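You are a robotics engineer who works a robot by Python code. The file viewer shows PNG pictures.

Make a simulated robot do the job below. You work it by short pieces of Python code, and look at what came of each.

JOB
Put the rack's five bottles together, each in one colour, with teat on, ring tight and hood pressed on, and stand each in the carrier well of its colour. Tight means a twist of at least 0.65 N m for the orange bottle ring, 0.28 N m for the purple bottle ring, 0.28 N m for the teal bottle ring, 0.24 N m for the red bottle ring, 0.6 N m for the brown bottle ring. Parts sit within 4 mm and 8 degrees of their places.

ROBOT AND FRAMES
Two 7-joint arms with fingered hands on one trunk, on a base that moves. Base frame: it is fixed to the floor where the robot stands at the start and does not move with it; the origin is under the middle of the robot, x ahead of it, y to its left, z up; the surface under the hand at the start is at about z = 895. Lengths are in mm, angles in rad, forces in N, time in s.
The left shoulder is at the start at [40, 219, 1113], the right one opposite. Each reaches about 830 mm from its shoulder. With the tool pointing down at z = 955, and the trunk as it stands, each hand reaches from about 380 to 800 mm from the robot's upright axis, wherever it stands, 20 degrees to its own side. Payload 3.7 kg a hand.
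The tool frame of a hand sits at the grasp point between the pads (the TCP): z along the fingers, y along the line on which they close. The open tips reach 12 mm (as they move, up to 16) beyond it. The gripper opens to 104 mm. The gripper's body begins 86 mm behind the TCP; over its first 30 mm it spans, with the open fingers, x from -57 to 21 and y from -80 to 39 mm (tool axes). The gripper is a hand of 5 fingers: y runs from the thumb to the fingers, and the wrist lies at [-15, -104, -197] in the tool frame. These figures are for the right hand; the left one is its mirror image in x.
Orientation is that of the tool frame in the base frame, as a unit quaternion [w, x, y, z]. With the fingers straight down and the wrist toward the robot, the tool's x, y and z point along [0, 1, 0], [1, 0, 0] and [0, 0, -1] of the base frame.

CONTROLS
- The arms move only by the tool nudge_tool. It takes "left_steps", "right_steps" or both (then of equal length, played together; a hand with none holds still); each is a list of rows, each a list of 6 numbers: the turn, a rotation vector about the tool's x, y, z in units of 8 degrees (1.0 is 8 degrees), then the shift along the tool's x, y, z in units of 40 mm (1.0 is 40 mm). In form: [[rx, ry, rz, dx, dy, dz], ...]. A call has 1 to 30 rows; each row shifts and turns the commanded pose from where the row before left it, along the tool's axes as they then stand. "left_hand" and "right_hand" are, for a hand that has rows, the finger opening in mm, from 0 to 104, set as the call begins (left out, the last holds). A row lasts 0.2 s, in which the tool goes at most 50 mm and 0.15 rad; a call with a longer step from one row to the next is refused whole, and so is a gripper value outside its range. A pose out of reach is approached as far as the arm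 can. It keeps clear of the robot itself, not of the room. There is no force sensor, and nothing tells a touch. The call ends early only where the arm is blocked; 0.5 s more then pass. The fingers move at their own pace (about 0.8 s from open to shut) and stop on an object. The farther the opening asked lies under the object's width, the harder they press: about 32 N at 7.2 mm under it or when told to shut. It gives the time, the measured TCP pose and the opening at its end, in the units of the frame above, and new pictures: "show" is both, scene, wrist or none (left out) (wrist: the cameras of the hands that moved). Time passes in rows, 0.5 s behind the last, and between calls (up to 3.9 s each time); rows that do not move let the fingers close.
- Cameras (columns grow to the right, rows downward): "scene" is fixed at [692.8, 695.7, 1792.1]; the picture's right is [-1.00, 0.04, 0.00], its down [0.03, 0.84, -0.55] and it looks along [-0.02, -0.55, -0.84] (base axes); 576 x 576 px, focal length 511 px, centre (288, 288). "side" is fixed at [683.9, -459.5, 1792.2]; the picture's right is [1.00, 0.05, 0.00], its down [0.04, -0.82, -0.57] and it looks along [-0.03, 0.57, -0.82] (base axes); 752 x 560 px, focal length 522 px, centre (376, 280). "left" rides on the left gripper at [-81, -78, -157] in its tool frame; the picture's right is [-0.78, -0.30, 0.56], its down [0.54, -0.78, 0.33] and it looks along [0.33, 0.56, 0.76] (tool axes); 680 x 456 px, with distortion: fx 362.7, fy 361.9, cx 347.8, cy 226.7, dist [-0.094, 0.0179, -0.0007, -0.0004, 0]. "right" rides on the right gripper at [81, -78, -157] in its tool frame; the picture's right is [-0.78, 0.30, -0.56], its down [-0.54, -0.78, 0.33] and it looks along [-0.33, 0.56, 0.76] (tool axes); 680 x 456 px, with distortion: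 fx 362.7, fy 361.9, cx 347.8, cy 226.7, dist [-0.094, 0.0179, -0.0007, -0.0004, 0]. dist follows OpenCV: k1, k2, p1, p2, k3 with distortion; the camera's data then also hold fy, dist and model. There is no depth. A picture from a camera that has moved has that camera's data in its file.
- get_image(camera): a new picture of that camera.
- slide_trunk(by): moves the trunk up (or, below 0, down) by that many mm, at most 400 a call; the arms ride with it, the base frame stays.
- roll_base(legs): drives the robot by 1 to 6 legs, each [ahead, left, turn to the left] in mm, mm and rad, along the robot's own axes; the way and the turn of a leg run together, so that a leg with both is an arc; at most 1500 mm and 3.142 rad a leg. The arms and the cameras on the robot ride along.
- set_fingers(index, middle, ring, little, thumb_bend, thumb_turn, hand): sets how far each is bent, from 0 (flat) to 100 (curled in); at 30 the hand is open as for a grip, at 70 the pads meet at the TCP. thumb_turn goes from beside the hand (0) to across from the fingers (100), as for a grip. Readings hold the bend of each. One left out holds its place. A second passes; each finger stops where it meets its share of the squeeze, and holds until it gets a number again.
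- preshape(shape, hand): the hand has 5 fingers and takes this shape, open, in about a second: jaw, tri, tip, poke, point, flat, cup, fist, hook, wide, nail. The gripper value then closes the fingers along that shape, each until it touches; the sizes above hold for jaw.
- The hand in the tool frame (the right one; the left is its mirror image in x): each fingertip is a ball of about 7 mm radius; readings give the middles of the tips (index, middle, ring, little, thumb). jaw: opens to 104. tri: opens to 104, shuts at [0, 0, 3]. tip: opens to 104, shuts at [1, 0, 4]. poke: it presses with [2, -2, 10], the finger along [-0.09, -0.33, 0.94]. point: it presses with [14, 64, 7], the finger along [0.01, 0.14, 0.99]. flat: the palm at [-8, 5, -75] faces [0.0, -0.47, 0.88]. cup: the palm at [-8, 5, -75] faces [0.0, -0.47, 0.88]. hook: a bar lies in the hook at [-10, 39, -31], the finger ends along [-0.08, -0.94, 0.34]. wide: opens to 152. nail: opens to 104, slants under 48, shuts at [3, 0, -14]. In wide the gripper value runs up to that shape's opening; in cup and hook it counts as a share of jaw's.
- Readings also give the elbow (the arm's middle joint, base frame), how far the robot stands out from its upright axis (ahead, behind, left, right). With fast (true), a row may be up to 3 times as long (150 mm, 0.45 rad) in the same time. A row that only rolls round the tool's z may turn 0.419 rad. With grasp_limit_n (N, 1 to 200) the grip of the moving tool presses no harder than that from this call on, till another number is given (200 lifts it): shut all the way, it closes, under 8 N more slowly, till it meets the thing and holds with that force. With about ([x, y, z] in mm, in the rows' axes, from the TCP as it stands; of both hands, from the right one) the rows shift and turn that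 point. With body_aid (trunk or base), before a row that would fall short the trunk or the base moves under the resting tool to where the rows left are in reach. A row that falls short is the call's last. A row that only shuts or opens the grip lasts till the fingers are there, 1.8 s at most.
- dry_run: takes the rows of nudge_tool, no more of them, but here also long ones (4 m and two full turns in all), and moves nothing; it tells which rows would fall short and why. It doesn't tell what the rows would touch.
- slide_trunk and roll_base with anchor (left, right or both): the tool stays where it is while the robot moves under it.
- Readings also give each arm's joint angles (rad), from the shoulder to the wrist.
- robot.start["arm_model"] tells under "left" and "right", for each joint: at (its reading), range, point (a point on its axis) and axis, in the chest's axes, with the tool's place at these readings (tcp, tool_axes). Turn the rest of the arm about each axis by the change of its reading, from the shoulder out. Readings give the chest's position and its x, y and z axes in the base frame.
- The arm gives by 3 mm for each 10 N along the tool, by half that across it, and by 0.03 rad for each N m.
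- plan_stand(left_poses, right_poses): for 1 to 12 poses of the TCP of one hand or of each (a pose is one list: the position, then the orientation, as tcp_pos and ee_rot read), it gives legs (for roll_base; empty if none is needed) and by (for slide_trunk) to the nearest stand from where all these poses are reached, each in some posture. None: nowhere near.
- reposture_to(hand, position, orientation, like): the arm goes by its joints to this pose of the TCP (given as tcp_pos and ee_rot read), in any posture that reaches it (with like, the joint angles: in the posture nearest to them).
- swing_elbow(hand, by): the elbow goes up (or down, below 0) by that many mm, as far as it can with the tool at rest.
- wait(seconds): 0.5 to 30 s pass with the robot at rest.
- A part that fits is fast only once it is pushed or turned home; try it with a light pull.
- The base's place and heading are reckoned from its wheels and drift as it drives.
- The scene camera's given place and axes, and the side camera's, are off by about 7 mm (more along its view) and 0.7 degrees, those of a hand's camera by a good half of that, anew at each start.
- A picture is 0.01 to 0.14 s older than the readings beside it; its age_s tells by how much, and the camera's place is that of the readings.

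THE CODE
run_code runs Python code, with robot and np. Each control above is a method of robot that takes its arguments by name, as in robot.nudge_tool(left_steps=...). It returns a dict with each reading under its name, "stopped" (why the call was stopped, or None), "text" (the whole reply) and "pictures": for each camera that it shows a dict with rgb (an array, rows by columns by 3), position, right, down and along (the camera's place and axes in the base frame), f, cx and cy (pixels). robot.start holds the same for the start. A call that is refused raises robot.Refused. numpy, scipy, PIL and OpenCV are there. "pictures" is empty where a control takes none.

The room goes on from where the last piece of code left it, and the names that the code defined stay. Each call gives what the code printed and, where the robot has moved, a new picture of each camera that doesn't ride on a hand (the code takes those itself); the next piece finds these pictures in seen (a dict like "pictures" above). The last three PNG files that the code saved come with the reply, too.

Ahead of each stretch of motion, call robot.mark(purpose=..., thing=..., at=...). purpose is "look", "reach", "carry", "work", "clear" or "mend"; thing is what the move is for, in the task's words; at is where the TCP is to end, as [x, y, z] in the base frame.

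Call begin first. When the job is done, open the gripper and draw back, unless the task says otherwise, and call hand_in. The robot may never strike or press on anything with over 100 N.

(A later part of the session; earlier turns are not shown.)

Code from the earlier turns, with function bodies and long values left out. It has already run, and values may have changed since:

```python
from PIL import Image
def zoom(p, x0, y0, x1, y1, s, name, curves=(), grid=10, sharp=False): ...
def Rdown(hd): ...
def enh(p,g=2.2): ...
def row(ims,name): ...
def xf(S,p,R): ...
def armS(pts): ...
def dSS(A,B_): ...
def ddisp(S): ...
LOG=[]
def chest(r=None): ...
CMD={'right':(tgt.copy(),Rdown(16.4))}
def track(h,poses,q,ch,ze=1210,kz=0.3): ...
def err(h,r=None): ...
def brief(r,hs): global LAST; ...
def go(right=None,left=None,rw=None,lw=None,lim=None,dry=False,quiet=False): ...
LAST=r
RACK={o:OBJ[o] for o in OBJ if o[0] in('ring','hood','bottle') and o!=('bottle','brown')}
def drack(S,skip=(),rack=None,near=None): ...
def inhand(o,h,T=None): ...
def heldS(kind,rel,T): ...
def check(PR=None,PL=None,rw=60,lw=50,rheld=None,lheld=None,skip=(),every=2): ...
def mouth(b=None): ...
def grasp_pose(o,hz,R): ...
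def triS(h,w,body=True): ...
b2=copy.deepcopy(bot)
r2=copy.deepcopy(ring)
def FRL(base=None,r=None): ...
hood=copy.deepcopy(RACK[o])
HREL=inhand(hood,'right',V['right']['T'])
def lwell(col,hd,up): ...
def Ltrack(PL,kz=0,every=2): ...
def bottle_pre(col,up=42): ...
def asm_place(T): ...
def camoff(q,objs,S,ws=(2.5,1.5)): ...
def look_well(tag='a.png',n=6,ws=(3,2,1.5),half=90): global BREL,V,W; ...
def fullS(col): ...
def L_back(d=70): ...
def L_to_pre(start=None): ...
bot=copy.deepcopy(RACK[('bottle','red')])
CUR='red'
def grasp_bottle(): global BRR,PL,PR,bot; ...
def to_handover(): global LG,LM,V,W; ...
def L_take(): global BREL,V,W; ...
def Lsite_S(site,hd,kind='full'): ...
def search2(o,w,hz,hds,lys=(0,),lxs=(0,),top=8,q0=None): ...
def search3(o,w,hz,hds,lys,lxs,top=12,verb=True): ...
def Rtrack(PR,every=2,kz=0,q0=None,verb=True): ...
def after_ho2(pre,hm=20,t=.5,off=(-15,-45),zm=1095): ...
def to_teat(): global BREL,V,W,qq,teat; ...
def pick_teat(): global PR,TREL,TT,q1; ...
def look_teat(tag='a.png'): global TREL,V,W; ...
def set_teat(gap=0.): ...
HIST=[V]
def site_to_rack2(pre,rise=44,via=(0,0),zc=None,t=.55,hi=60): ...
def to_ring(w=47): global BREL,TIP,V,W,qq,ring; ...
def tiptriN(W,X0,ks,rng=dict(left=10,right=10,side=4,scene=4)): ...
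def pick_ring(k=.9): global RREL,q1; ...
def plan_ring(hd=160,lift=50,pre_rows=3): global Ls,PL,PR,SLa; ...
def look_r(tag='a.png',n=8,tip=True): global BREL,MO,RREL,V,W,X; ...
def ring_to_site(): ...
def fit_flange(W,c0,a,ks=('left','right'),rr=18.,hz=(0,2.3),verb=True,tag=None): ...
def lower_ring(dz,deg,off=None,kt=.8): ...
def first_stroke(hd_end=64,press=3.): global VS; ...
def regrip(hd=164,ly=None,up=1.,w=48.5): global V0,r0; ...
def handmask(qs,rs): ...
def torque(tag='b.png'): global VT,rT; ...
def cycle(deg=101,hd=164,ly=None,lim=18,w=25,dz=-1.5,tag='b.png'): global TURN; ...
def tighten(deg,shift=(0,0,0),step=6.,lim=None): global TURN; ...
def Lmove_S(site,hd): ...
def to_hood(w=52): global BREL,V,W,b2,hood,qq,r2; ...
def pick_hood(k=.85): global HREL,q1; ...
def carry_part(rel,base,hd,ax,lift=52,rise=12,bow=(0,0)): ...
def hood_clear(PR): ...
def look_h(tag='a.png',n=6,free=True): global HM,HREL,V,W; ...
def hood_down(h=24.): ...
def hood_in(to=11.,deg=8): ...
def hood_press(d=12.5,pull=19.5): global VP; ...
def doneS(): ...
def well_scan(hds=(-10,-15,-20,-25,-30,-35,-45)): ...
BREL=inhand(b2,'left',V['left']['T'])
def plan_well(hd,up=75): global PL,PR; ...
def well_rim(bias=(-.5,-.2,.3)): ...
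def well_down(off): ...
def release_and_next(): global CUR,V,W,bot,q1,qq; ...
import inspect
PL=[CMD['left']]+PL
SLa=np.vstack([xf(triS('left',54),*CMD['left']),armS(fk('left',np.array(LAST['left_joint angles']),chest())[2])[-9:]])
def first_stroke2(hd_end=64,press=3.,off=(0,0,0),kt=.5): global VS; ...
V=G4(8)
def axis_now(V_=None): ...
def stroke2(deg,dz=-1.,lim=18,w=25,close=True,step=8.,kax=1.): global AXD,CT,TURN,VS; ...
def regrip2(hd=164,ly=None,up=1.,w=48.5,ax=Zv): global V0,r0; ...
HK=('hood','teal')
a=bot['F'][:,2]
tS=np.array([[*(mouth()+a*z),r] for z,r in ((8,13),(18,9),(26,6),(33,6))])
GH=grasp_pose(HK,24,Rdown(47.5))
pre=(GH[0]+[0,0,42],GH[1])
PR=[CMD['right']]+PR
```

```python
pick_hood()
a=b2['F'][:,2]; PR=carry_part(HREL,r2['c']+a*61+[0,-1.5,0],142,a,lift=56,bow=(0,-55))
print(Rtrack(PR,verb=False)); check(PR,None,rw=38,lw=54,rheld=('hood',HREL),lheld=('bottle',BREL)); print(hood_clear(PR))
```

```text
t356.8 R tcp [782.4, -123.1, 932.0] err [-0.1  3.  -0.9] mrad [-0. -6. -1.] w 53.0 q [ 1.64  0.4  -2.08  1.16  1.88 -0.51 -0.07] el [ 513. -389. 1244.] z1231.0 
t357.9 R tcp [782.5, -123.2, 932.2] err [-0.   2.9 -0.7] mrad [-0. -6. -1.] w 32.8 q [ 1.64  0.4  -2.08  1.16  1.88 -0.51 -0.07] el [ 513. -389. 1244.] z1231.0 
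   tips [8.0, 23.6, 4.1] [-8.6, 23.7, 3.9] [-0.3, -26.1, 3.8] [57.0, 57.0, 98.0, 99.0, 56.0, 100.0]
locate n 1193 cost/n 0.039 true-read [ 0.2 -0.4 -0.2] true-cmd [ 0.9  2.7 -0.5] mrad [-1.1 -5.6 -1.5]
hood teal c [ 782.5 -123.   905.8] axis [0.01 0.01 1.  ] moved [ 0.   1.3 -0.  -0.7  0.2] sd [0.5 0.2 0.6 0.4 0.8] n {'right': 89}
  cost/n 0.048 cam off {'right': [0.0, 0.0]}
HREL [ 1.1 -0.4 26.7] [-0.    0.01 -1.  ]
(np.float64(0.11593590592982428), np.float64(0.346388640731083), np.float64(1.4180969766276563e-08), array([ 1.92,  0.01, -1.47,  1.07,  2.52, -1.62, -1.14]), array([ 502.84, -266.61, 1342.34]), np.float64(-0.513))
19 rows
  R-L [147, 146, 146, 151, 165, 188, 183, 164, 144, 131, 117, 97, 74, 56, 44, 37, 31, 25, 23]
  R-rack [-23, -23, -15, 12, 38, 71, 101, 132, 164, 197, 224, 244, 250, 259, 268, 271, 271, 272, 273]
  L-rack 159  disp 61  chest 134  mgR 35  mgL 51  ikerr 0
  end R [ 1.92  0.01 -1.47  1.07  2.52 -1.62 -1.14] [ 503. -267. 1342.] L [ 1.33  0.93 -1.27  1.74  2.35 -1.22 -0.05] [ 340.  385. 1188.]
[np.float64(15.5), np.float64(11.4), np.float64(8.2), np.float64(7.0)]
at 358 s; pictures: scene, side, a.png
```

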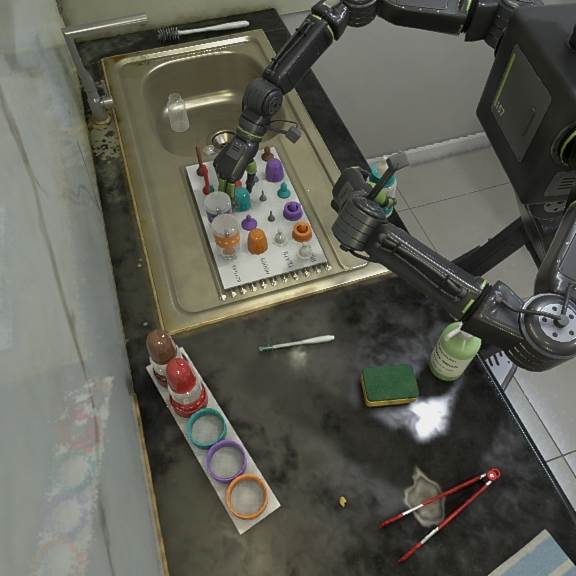

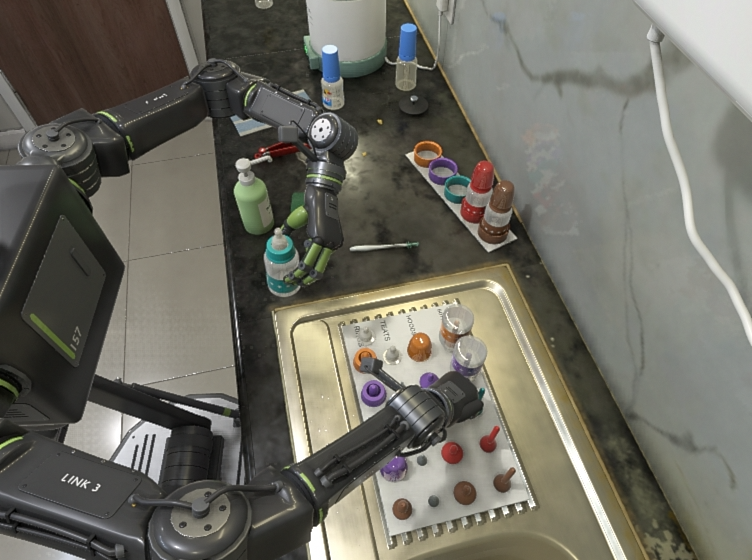

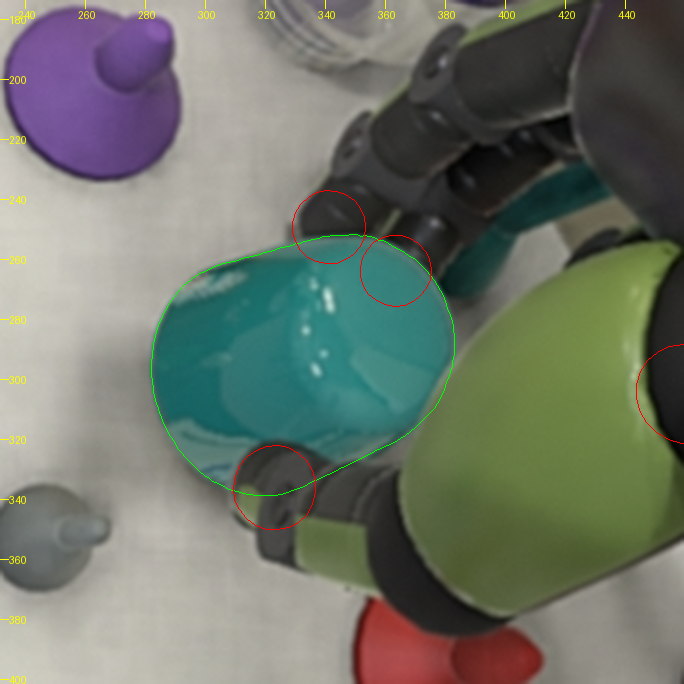

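```python
robot.mark(purpose='carry',thing=CUR+' bottle hood',at=PR[-1][0].tolist())
go(right=PR); look_h('b.png')
assert np.hypot(*HM[:2])<6 and 54<HM[2]<66
hood_down()
```

```text
t362.7 R tcp [516.5, 45.1, 1227.3] err [ 2.3  4.4 -2.2] mrad [-2.  1. -6.] w 32.0 q [ 1.93 -0.   -1.47  1.05  2.52 -1.62 -1.14] el [ 501. -265. 1341.] z1226.8 
bottle [ 501.7   36.9 1056.2] ring [ 507.9   39.1 1141.9] ax [0.07 0.03 1.  ] | hood [ 512.1   43.8 1200.2] ax [0.09 0.04 0.99] | hood-ring [-0.1  3.2 58.6] HREL [ 1.6  0.1 28.3]
t364.5 R tcp [511.6, 39.7, 1193.2] err [ 0.2  3.7 -1.8] mrad [-3. -4. -4.] w 31.7 q [ 1.88  0.07 -1.5   1.2   2.48 -1.51 -1.15] el [ 512. -284. 1325.] z1228.3 
t364.5 L tcp [508.3, 40.2, 1105.9] err [ 0.3  0.5 -0.6] mrad [-1.  1.  1.] w 41.8 q [ 1.34  0.93 -1.26  1.74  2.36 -1.23 -0.04] el [ 335.  382. 1188.] z1228.3 
bottle [ 502.4   37.  1055.3] ring [ 508.1   39.6 1140.9] ax [0.07 0.03 1.  ] | hood [ 507.9   40.5 1164.5] ax [0.07 0.01 1.  ] | hood-ring [-1.7  0.1 23.6] HREL [ 0.8  1.4 28.3]
at 365 s; pictures: scene, side, b.png, a.png
```

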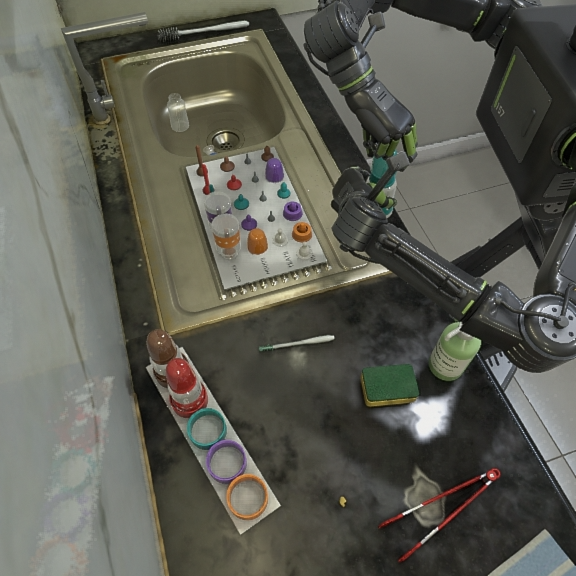

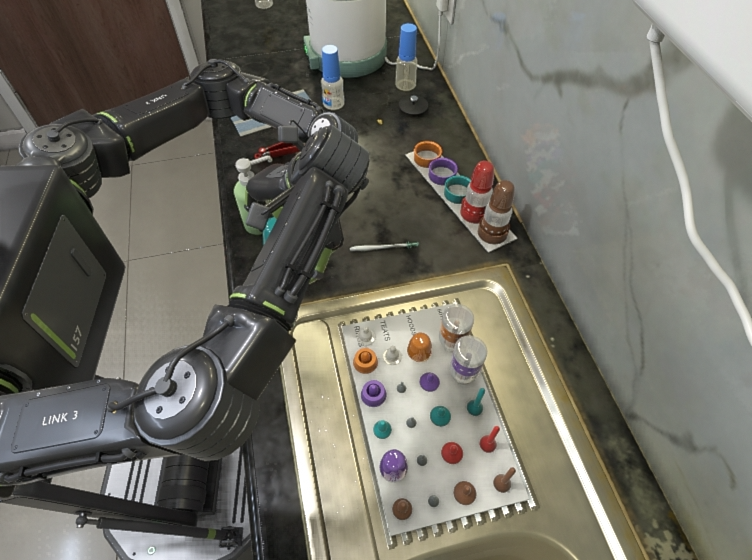

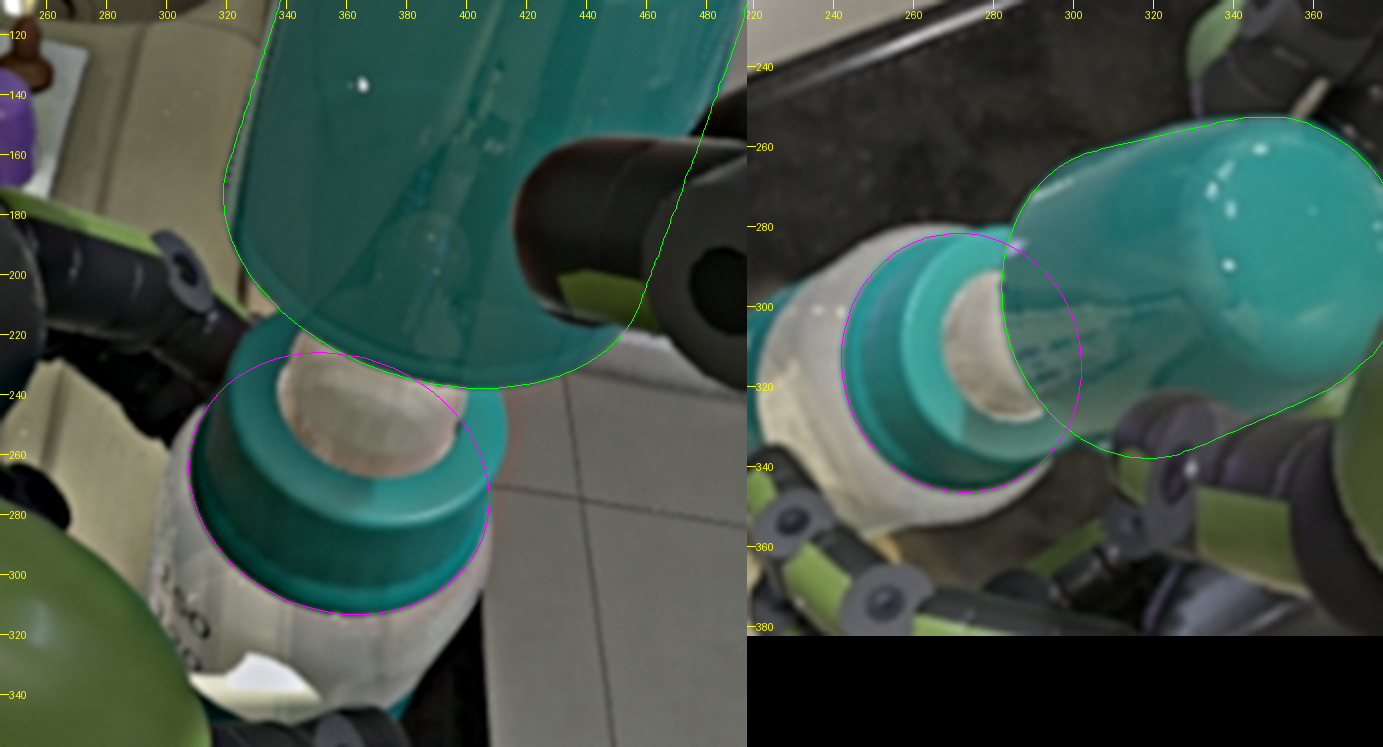

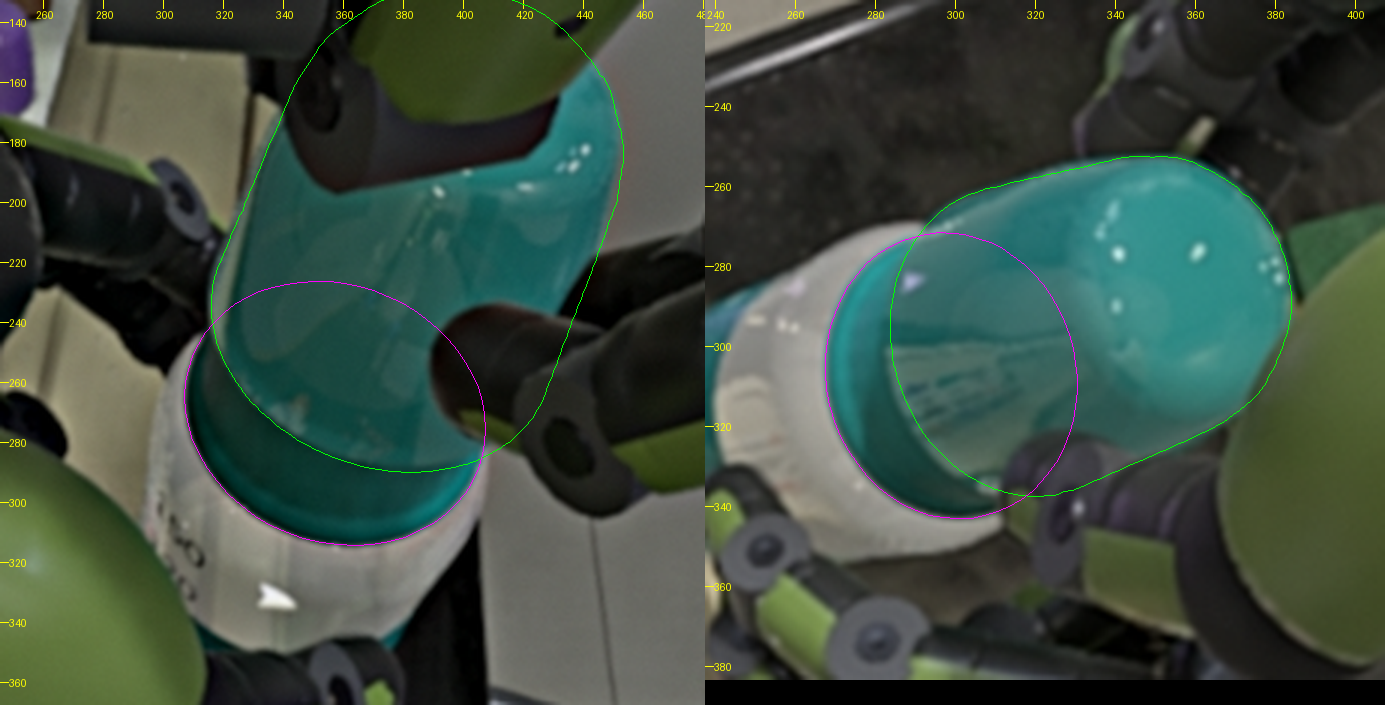

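```python
hood['c']=hood['c']+[.25,-.5,0]; HREL=inhand(hood,'right',V['right']['T'])
E1={h:err(h)[0] for h in('right','left')}; hood_in(); print(FRL(E1))
```

```text
t366.0 R tcp [511.4, 40.3, 1183.1] err [-0.6  4.   0.6] mrad [ 1. -5. -1.] w 31.7 q [ 1.9   0.11 -1.56  1.29  2.48 -1.39 -1.03] el [ 506. -300. 1333.] z1226.3 
t366.0 L tcp [507.1, 40.1, 1106.4] err [-0.9  0.4 -0.1] mrad [-1.  3. -2.] w 41.8 q [ 1.34  0.93 -1.26  1.74  2.36 -1.23 -0.03] el [ 339.  383. 1187.] z1226.3 
bottle [ 501.3   36.7 1054.9] ring [ 507.1   39.5 1140.6] ax [0.07 0.03 1.  ] | hood [ 507.4   40.1 1154.4] ax [0.07 0.03 1.  ] | hood-ring [-0.7  0.2 13.8] HREL [ 1.1  0.9 28.3]
[array([-5.6,  1.7,  8.4]), array([-7. ,  0. ,  4.4])]
at 366 s; pictures: scene, side, a.png
```

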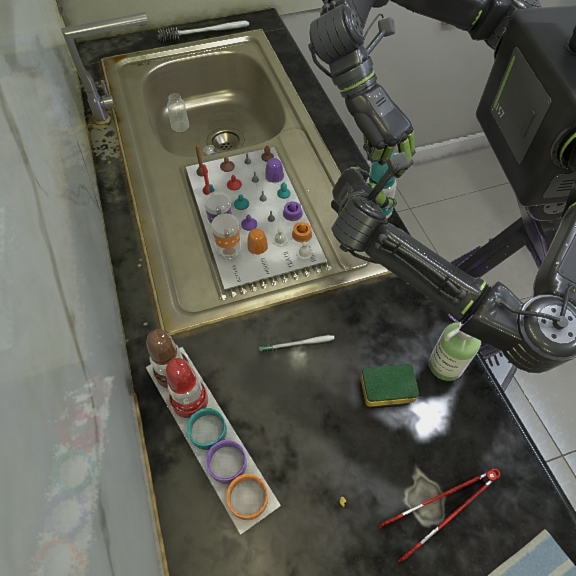

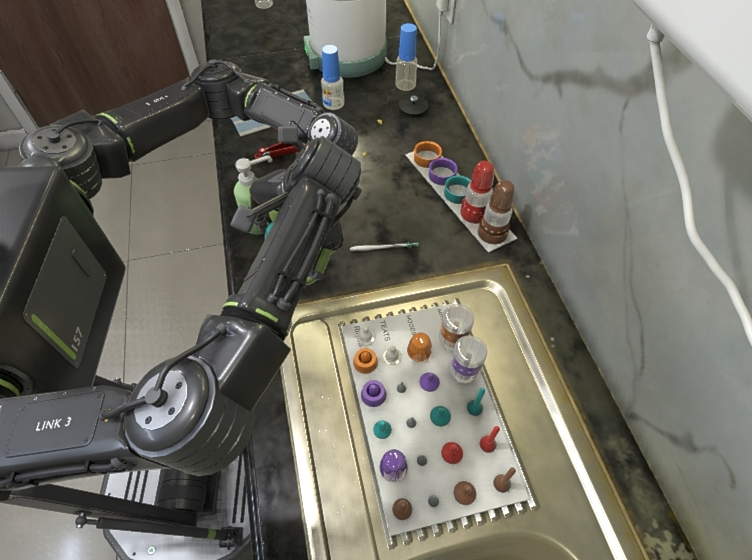

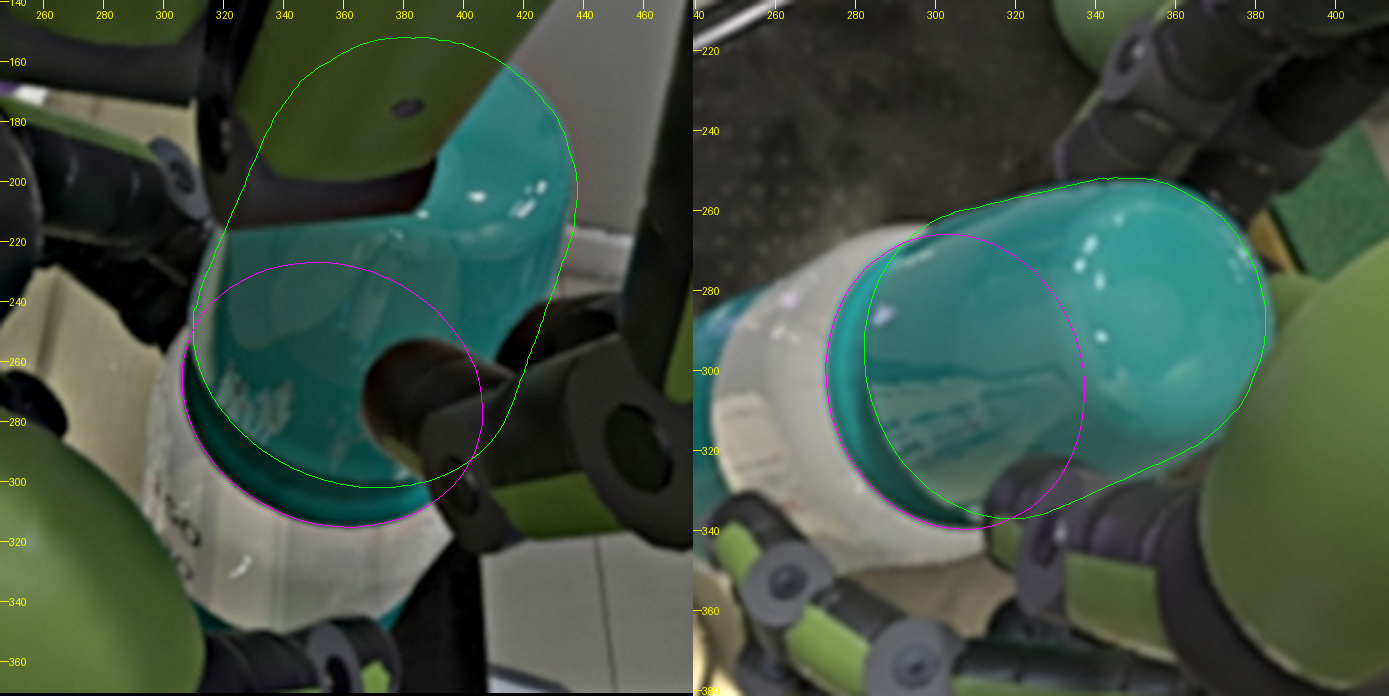

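```python
hood_press()
```

```text
t367.2 R tcp [511.6, 41.1, 1175.3] err [0.5 5.2 5.3] mrad [ 6. -7. -7.] w 29.9 q [ 1.89  0.12 -1.56  1.31  2.46 -1.37 -1.03] el [ 506. -302. 1329.] z1226.4 
t367.2 L tcp [507.9, 39.5, 1103.2] err [-0.1 -0.2 -3.3] mrad [ 2.  4. -1.] w 41.7 q [ 1.34  0.93 -1.27  1.75  2.35 -1.22 -0.03] el [ 335.  385. 1187.] z1226.4 
bottle [ 502.8   36.5 1049.8] ring [ 507.6   39.5 1135.5] ax [0.06 0.04 1.  ] | hood [ 508.    41.2 1147.4] ax [0.06 0.02 1.  ] | hood-ring [-0.3  1.3 11.9] HREL [ 1.1  0.9 28.3]
[array([ 0.5,  9.6, 23.8]), array([  2.1,  -1.3, -13.1])]
t368.6 R tcp [512.6, 40.3, 1185.9] err [ 0.1  3.7 -3.5] mrad [ 1. -0. -1.] w 28.8 q [ 1.9   0.11 -1.54  1.28  2.47 -1.4  -1.03] el [ 505. -300. 1328.] z1226.4 
t368.6 L tcp [509.1, 39.2, 1108.2] err [ 1.1 -0.5  1.7] mrad [-3. -2. -2.] w 41.7 q [ 1.35  0.93 -1.26  1.74  2.36 -1.23 -0.03] el [ 339.  382. 1186.] z1226.4 
bottle [ 501.9   36.7 1058.2] ring [ 508.4   39.  1143.8] ax [0.08 0.03 1.  ] | hood [ 509.2   40.1 1158. ] ax [0.07 0.03 1.  ] | hood-ring [-0.3  0.8 14.2] HREL [ 1.1  0.9 28.3]
[array([ 0. ,  0.4, -5.7]), array([ 2.1, -8.9, 12. ])]
at 369 s; pictures: scene, side, a.png, b.png, c.png
```

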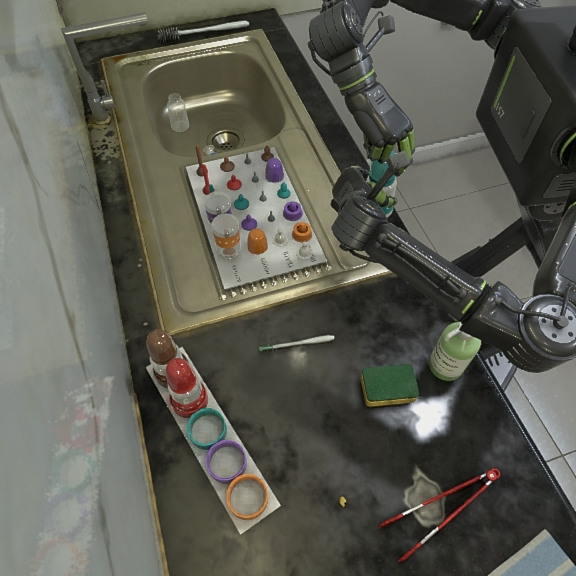

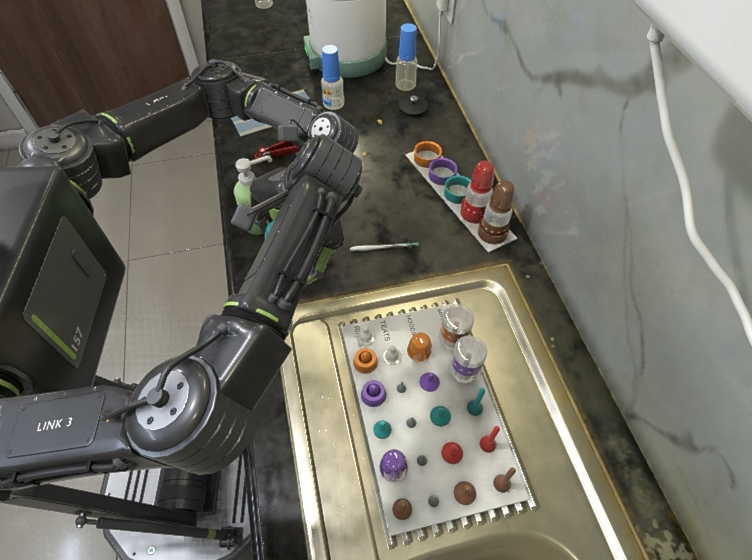

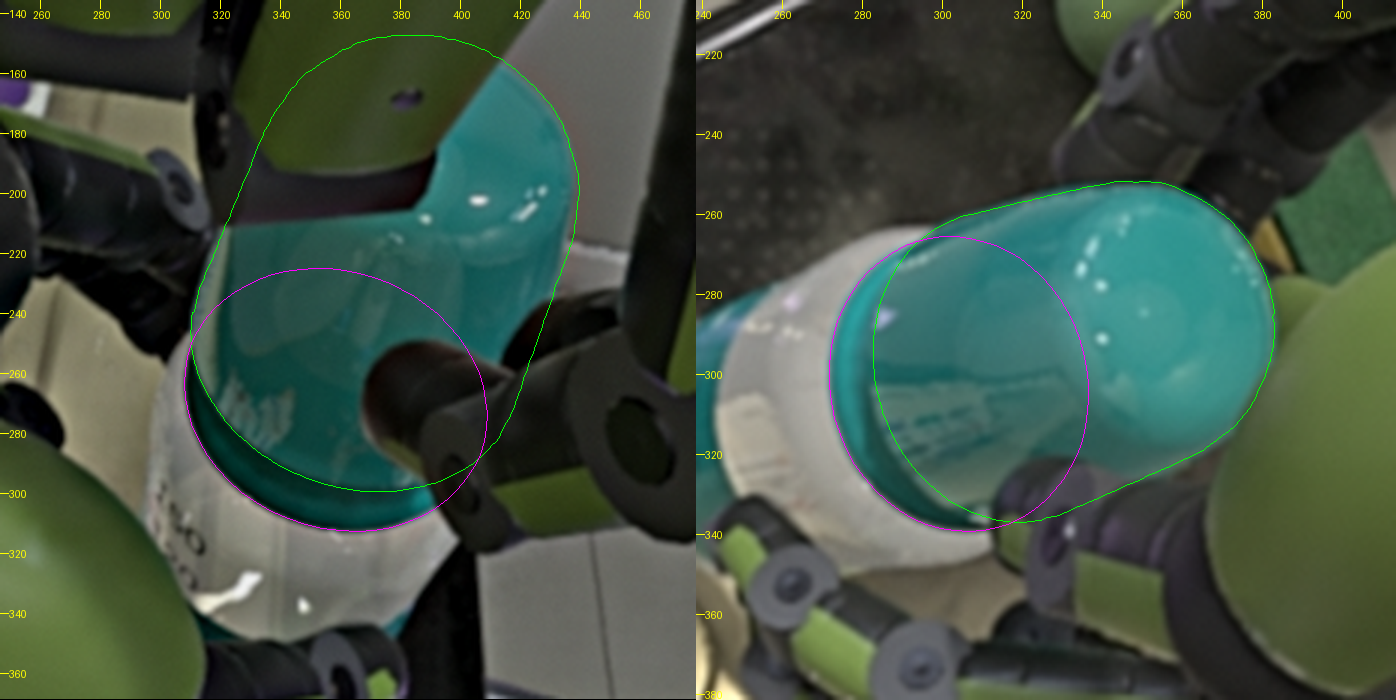

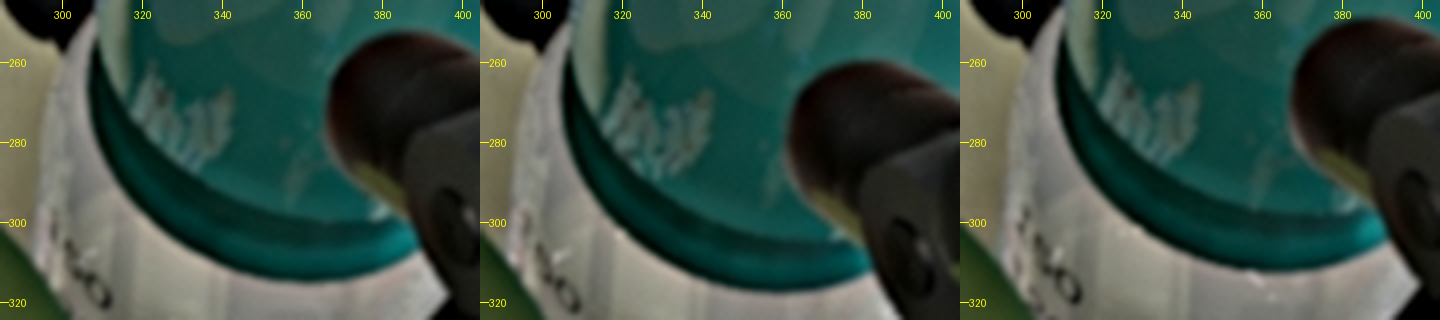

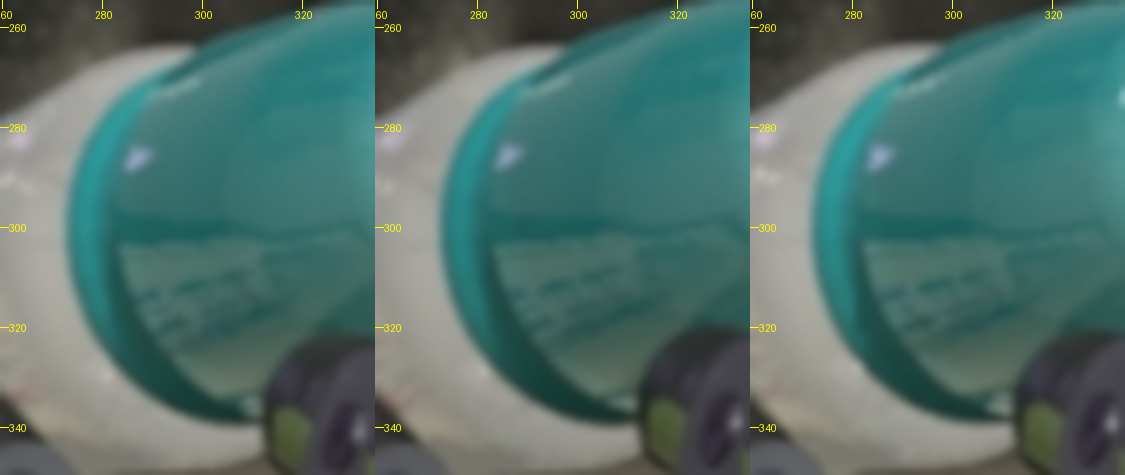

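```python
print(len(HIST))
def prof(q,p0,p1,wd=5,n=120):
    p0=np.array(p0,float);p1=np.array(p1,float); d=(p1-p0)/np.linalg.norm(p1-p0); nn=np.array([-d[1],d[0]]); t=np.linspace(0,1,n)
    from scipy.ndimage import map_coordinates
    im=q['f32'].astype(np.float32)
    return t*np.linalg.norm(p1-p0),np.mean([[map_coordinates(im[...,c],[(p0[1]+t*(p1-p0)[1]+nn[1]*o),(p0[0]+t*(p1-p0)[0]+nn[0]*o)],order=1) for c in range(3)] for o in np.arange(-wd,wd+1)],axis=0)
from PIL import ImageDraw
img=Image.new('RGB',(1500,500),'white'); dr=ImageDraw.Draw(img)
for j,(cam,p0,p1) in enumerate((('left',(356,285),(349,322)),('left',(338,275),(322,305)),('right',(295,306),(265,309)))):
    for v,cl in zip(HIST[-3:],('red','green','blue')):
        s,pr=prof(v[cam],p0,p1,3); g=pr[1]; r=pr[0]; gr=np.gradient(r,s); i=np.argmax(gr); w_=gr[max(0,i-6):i+7]; e=(s[max(0,i-6):i+7]*w_).sum()/w_.sum()
        dr.line([(j*500+400+(x-e)*13,480-y*3) for x,y in zip(s,g)],fill=cl,width=2)
    for k in range(-30,8,2): dr.line([(j*500+400+k*13,490),(j*500+400+k*13,500 if k%10 else 470)],fill='black')
img.save('d.png')
```

```text
21
at 369 s; pictures: d.png
```

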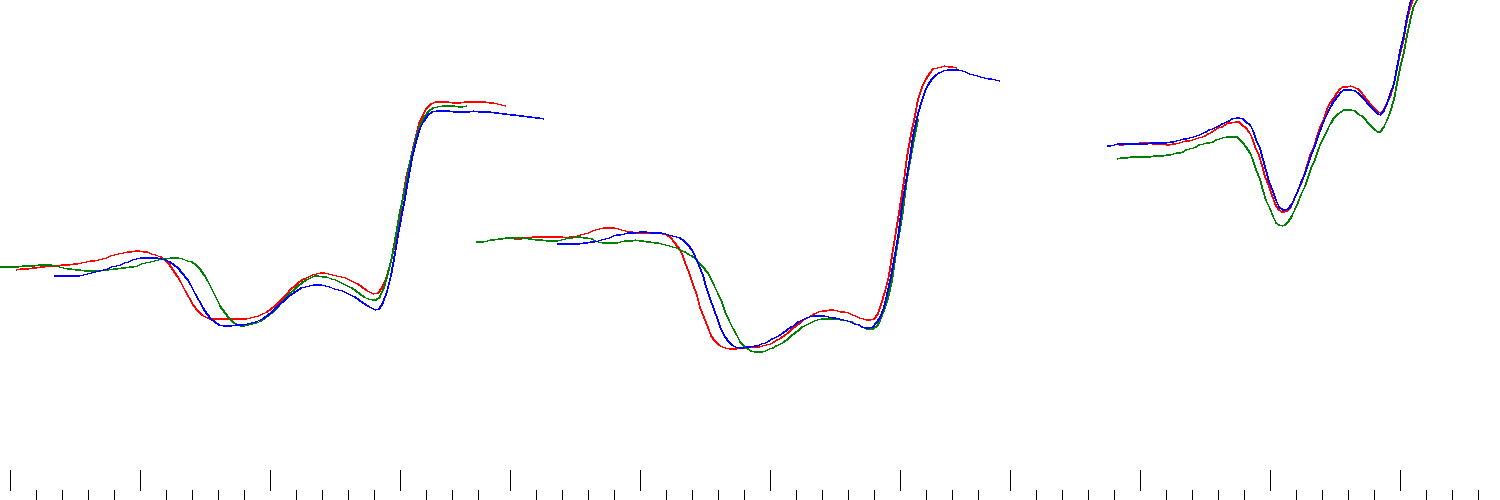

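```python
print([k for k in LOG[-1] if k not in('text','pictures')])
seen_=set()
for r in LOG:
    p=r['right_tcp_pos']; l=r['left_tcp_pos']; t=r.get('time',r.get('t',r.get('time_s')))
    if abs(p[0]-508)<12 and abs(p[1]-39)<10 and 1168<p[2]<1235 and abs(l[0]-508)<8 and id(r) not in seen_:
        seen_.add(id(r)); print(t,p,l,'dz',round(p[2]-l[2],1),r.get('right_opening',r.get('right_hand')),r.get('chest_pos'))
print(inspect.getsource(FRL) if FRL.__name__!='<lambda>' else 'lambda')
```

```text
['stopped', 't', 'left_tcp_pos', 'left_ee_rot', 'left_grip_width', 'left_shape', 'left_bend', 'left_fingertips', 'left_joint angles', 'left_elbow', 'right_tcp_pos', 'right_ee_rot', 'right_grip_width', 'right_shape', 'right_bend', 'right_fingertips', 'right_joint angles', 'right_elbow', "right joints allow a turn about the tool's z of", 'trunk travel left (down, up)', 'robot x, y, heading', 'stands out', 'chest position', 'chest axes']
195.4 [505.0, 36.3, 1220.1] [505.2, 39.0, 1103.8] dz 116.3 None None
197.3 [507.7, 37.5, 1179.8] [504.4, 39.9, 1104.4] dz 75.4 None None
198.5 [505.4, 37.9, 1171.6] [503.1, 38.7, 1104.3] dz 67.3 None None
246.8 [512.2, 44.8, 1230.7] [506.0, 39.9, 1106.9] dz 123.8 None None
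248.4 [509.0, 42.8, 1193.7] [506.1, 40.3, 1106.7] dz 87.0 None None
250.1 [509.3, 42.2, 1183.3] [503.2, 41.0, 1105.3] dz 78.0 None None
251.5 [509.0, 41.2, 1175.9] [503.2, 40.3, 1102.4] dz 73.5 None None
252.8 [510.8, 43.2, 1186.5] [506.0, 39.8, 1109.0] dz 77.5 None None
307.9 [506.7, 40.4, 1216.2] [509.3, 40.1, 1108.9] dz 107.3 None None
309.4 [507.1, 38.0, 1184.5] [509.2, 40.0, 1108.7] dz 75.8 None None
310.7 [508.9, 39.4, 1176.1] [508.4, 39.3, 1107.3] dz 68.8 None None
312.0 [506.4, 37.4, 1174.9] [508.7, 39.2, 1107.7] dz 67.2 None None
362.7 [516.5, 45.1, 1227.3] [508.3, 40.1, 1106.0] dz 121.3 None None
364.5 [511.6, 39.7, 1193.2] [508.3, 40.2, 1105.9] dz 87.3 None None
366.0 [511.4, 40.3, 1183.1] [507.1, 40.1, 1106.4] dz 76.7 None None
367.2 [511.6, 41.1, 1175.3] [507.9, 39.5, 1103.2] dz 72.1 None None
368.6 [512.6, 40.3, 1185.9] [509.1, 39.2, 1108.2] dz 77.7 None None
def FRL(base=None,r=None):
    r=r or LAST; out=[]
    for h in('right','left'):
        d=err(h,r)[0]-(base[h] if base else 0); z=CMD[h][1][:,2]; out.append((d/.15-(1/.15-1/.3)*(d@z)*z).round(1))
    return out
at 369 s; pictures: none, as the robot has not moved
```

```python
def edge(q,p0,p1,sg=1,ch=0):
    s,pr=prof(q,p0,p1,3); r=pr[ch] if ch is not None else pr.mean(0); gr=sg*np.gradient(r,s); i=np.argmax(gr); w_=np.maximum(gr[max(0,i-8):i+9],0); return (s[max(0,i-8):i+9]*w_).sum()/w_.sum()
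for i,v in enumerate(HIST):
    print(i,v['right']['T'][0].round(1),'L ring edge',round(edge(v['left'],(356,295),(349,325),1,2),2),round(edge(v['left'],(335,285),(318,310),1,2),2),'R hood top',round(edge(v['right'],(358,268),(366,245),-1,None),2),round(edge(v['right'],(368,275),(385,262),-1,None),2))
row([zoom(enh(v['right'],1.2),325,240,395,310,6,None,[],grid=10) for v in HIST[-4:]],'d.png')
```

```text
0 [ 527.2  104.7 1148.7] L ring edge 1.54 1.23 R hood top 21.35 1.21
1 [ 527.7  104.9 1146.7] L ring edge 1.45 2.32 R hood top 20.89 1.85
2 [ 503.8   36.8 1220.3] L ring edge 1.51 1.91 R hood top 9.16 2.96
3 [ 506.9   38.6 1179.8] L ring edge 1.6 1.89 R hood top 8.98 2.61
4 [ 505.    38.6 1172.4] L ring edge 1.64 2.0 R hood top 9.14 1.76
5 [ 503.7   39.7 1161.7] L ring edge 29.89 17.83 R hood top 0.38 0.77
6 [ 511.    45.6 1230.6] L ring edge 16.42 18.78 R hood top 14.08 12.81
7 [ 508.8   43.5 1193.9] L ring edge 16.38 18.78 R hood top 13.69 12.8
8 [ 508.8   42.6 1183.7] L ring edge 17.47 21.34 R hood top 12.99 13.02
9 [ 508.6   41.7 1176.7] L ring edge 19.97 23.82 R hood top 14.71 14.8
10 [ 510.6   42.7 1186.1] L ring edge 15.24 19.02 R hood top 13.15 13.04
11 [ 505.8   40.  1216.2] L ring edge 4.18 2.54 R hood top 5.55 21.05
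12 [ 506.6   38.  1183.8] L ring edge 4.19 2.94 R hood top 4.7 19.97
13 [ 507.6   39.9 1176.3] L ring edge 16.91 1.84 R hood top 4.87 14.37
14 [ 506.6   37.8 1174.3] L ring edge 3.74 1.32 R hood top 5.39 20.08
15 [ 508.3   37.1 1164.2] L ring edge 30.37 18.62 R hood top 5.33 12.61
16 [ 515.3   45.5 1228.3] L ring edge 18.19 17.54 R hood top 13.33 10.99
17 [ 511.    40.1 1192.7] L ring edge 18.98 18.32 R hood top 13.73 11.92
18 [ 510.2   40.4 1182.5] L ring edge 20.02 19.7 R hood top 14.07 12.13
19 [ 510.7   41.5 1175.6] L ring edge 22.87 22.8 R hood top 15.52 20.93
20 [ 512.1   40.5 1186.2] L ring edge 17.06 16.53 R hood top 13.45 18.97
at 369 s; pictures: d.png
```

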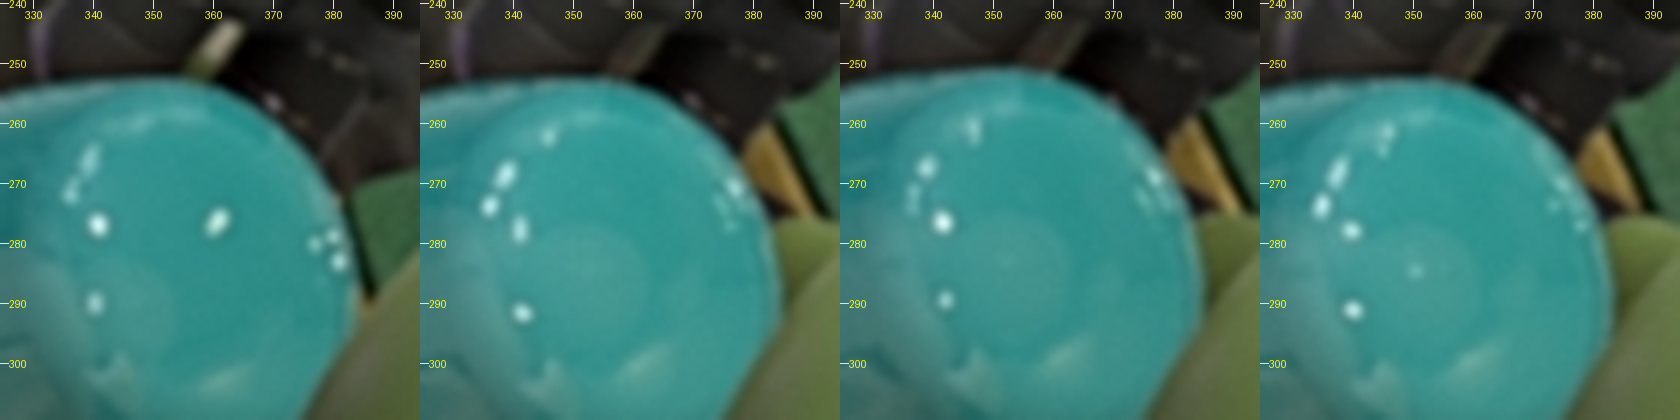

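```python
BREL=inhand(b2,'left',V['left']['T']); print(BREL[0].round(1),BREL[1][:,2].round(3))
well_scan((-10,-15,-20,-25,-30,-35,-40,-45,-55))
```

```text
[33.7 -1.6 37.9] [-0.71  0.   -0.7 ]
-10 done 11 wells 8 wall 79 disp 6 el [ 374.  349. 1151.] q [ 1.25  0.76 -1.45  0.95  0.5  -0.76  2.28] mg 51 err 0.0
-15 done 15 wells 10 wall 76 disp 7 el [ 369.  354. 1152.] q [ 1.24  0.78 -1.45  0.94  0.56 -0.66  2.17] mg 51 err 0.0
-20 done 19 wells 11 wall 73 disp 9 el [ 365.  358. 1153.] q [ 1.25  0.8  -1.45  0.92  0.66 -0.57  2.04] mg 51 err 0.0
-25 done 22 wells 11 wall 70 disp 12 el [ 363.  360. 1155.] q [ 1.25  0.81 -1.47  0.88  0.81 -0.47  1.85] mg 51 err 0.0
-30 done 26 wells 11 wall 68 disp 14 el [ 364.  360. 1157.] q [ 1.26  0.81 -1.48  0.82  1.05 -0.39  1.57] mg 51 err 0.0
-35 done 29 wells 11 wall 66 disp 14 el [ 367.  357. 1155.] q [ 1.25  0.79 -1.46  0.74  1.39 -0.35  1.16] mg 51 err 0.0
-40 done 33 wells 11 wall 64 disp 7 el [ 373.  349. 1148.] q [ 1.22  0.76 -1.34  0.63  1.71 -0.4   0.71] mg 51 err 0.0
-45 done 36 wells 11 wall 62 disp 2 el [ 386.  335. 1144.] q [ 1.22  0.69 -1.22  0.46  1.94 -0.5   0.31] mg 43 err 0.0
-55 done 43 wells 11 wall 56 disp 246 el [-100.    5. 1094.] q [-1.1  -0.35  1.82  2.46  2.81  1.96  1.29] mg 5 err 1123.5
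at 369 s; pictures: none, as the robot has not moved
```

```python
NXT='purple'; plan_well(-24)
Ltrack(PL,every=3)
g=bottle_pre('purple')[1]; print(drack(xf(triS('right',76),*g),[('bottle','purple')],near=RACK[('bottle','purple')]['c']))
for r in LOG:
    if 253<r['t']<270: print(r['t'],r['left_tcp_pos'],r['left_elbow'],r['left_joint angles'],r['chest position'])
```

```text
(np.float64(0.13761247367236618), np.float64(0.19093013589995866), np.float64(3.277660607577598e-08), array([ 1.89, -0.02, -2.37,  0.88,  1.96, -0.68,  0.69]), array([ 509.16, -261.46, 1312.96]), np.float64(-0.6759612287471904))
25 rows
  R-L [9, 11, 18, 30, 33, 30, 32, 41, 55, 74, 96, 118, 138, 160, 185, 211, 237, 258, 259, 265, 276, 289, 299, 306, 308]
  R-rack [254, 259, 272, 288, 294, 291, 288, 283, 274, 258, 244, 229, 208, 183, 159, 136, 116, 97, 78, 58, 38, 22, 16, 16, 16]
  L-rack 144  disp 52  chest 130  mgR 19  mgL 50  ikerr 0
  end R [ 1.89 -0.02 -2.37  0.88  1.96 -0.68  0.69] [ 509. -261. 1313.] L [ 1.38  0.87 -1.45  1.01  0.87 -0.64  1.79] [ 355.  374. 1187.]
done [307, 307, 307, 307, 307, 309, 314, 324, 319, 303, 285, 270, 255, 228, 199, 172, 146, 120, 94, 60, 33, 19, 15, 15, 15]
0 [ 508.   40. 1107.] hd -145 q [ 1.34  0.93 -1.26  1.74  2.36 -1.23 -0.04] el [ 340.  384. 1185.] disp 58 rack 161 wall 362 mg 50 e 0.0
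3 [ 508.   40. 1107.] hd -145 q [ 1.34  0.93 -1.26  1.74  2.36 -1.23 -0.04] el [ 340.  384. 1185.] disp 58 rack 161 wall 362 mg 50 e 0.0
6 [ 519.   53. 1107.] hd -137 q [ 1.34  1.   -1.26  1.79  2.32 -1.14  0.02] el [ 320.  398. 1190.] disp 66 rack 154 wall 372 mg 54 e 0.0
9 [ 555.   99. 1107.] hd -113 q [ 1.36  1.2  -1.29  1.9   2.15 -0.89  0.26] el [ 265.  424. 1204.] disp 86 rack 144 wall 384 mg 61 e 0.0
12 [ 605.  159. 1107.] hd -90 q [ 1.4   1.3  -1.35  1.91  1.89 -0.71  0.62] el [ 235.  433. 1214.] disp 96 rack 158 wall 332 mg 61 e 0.0
15 [ 667.  232. 1103.] hd -67 q [ 1.45  1.3  -1.41  1.82  1.46 -0.64  1.14] el [ 237.  432. 1217.] disp 97 rack 202 wall 261 mg 69 e 0.0
18 [ 736.  312. 1093.] hd -45 q [ 1.45  1.18 -1.43  1.62  1.06 -0.71  1.61] el [ 272.  422. 1212.] disp 91 rack 245 wall 187 mg 89 e 0.0
21 [ 805.  391. 1065.] hd -28 q [ 1.42  0.98 -1.44  1.23  0.87 -0.73  1.8 ] el [ 329.  393. 1200.] disp 72 rack 309 wall 106 mg 113 e 0.0
24 [ 828.  418. 1032.] hd -24 q [ 1.38  0.87 -1.45  1.01  0.87 -0.64  1.79] el [ 355.  374. 1187.] disp 52 rack 329 wall 77 mg 97 e 0.0
(np.float64(37.301416142364644), ('bottle', 'orange'))
259.9 [868.0, 358.1, 1033.0] [390.9, 335.8, 1182.7] [1.333, 0.709, -1.342, 0.927, 0.749, -0.695, 1.813] [150.0, -97.7, 1234.8]
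261.1 [868.2, 358.5, 1033.4] [397.9, 335.3, 1225.0] [1.555, 0.703, -1.847, 0.923, 0.93, -0.553, 2.025] [148.0, -99.0, 1235.8]
262.8 [866.6, 359.9, 985.3] [403.0, 329.4, 1206.7] [1.464, 0.665, -1.827, 0.845, 0.911, -0.501, 2.026] [148.0, -98.9, 1235.8]
265.2 [866.3, 356.1, 956.8] [406.7, 319.9, 1190.8] [1.421, 0.632, -1.864, 0.798, 0.86, -0.45, 2.11] [149.3, -99.0, 1234.0]
267.9 [822.1, 376.6, 1006.2] [360.5, 371.9, 1222.6] [1.525, 0.864, -1.836, 1.138, 0.799, -0.578, 2.128] [147.6, -97.6, 1236.0]
269.4 [820.3, 377.4, 1006.5] [356.6, 369.7, 1223.0] [1.525, 0.867, -1.836, 1.141, 0.798, -0.578, 2.129] [147.6, -97.7, 1236.0]
at 369 s; pictures: none, as the robot has not moved
```

```python
robot.mark(purpose='carry',thing=CUR+' bottle',at=lwell(CUR,-24,0)[0].tolist())
go(right=PR,left=PL,rw=62)
q_=np.array(LAST['left_joint angles']); T=lwell(CUR,-24,0); Q,e,pt=track('left',[(T[0]+[0,0,40],T[1]),T],q_,chest(),kz=0); dd=ddisp(armS(pt)); print('disp at bottom',dd)
if dd<30:
    r=robot.swing_elbow(hand='left',by=35); brief(r,['left'])
    q_=np.array(LAST['left_joint angles']); Q,e,pt=track('left',[(T[0]+[0,0,40],T[1]),T],q_,chest(),kz=0); print('disp at bottom',ddisp(armS(pt)),Q[-1])
look_well()
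```

```text
t374.9 R tcp [826.1, -41.3, 1032.4] err [0.7 1.2 0.4] mrad [0. 0. 2.] w 61.4 q [ 1.8   0.06 -2.09  0.9   1.64 -0.81  0.75] el [ 517. -286. 1291.] z1228.0 
t374.9 L tcp [825.2, 418.9, 1032.1] err [-2.8  0.6 -0. ] mrad [-4.  3. -1.] w 41.3 q [ 1.36  0.89 -1.41  1.04  0.85 -0.66  1.8 ] el [ 350.  374. 1186.] z1228.0 
disp at bottom 10.084641973228884
t376.1 L tcp [825.7, 417.8, 1033.1] err [-2.3 -0.5  1. ] mrad [-4.  3. -1.] w 41.3 q [ 1.55  0.88 -1.78  1.04  0.94 -0.56  1.94] el [ 354.  375. 1218.] z1229.6 
disp at bottom 32.67030069917827 [ 1.39  0.8  -1.78  0.89  0.82 -0.41  2.07]
left well offset [-0.02 -0.16] 67; scene well offset [-0.44  0.12] 156; side well offset [0.28 0.13] 149; 
rigid base [829.6 416.  980.6] axis [-0.03 -0.01  1.  ] moved [-0.6  0.5 -1.3 -2.1  0.3] sd [0.2 0.3 0.4 0.3 0.4] cost/n 0.059 off [[0.0, 0.0], [0.0, -0.0]]
rigid base [829.9 415.2 980.1] axis [-0.03  0.    1.  ] moved [ 0.3 -0.2 -0.5  0.3  0.5] sd [0.2 0.2 0.2 0.2 0.1] cost/n 0.076 off [[-0.0, -0.0], [0.2, 0.3], [0.3, 0.2]]
base-well fixed cams [-1.   0.5 74.1] all [-0.8 -0.3 73.6] BREL [33.9 -0.5 40.2] [-0.69 -0.01 -0.72]
at 376 s; pictures: scene, side, a.png
```

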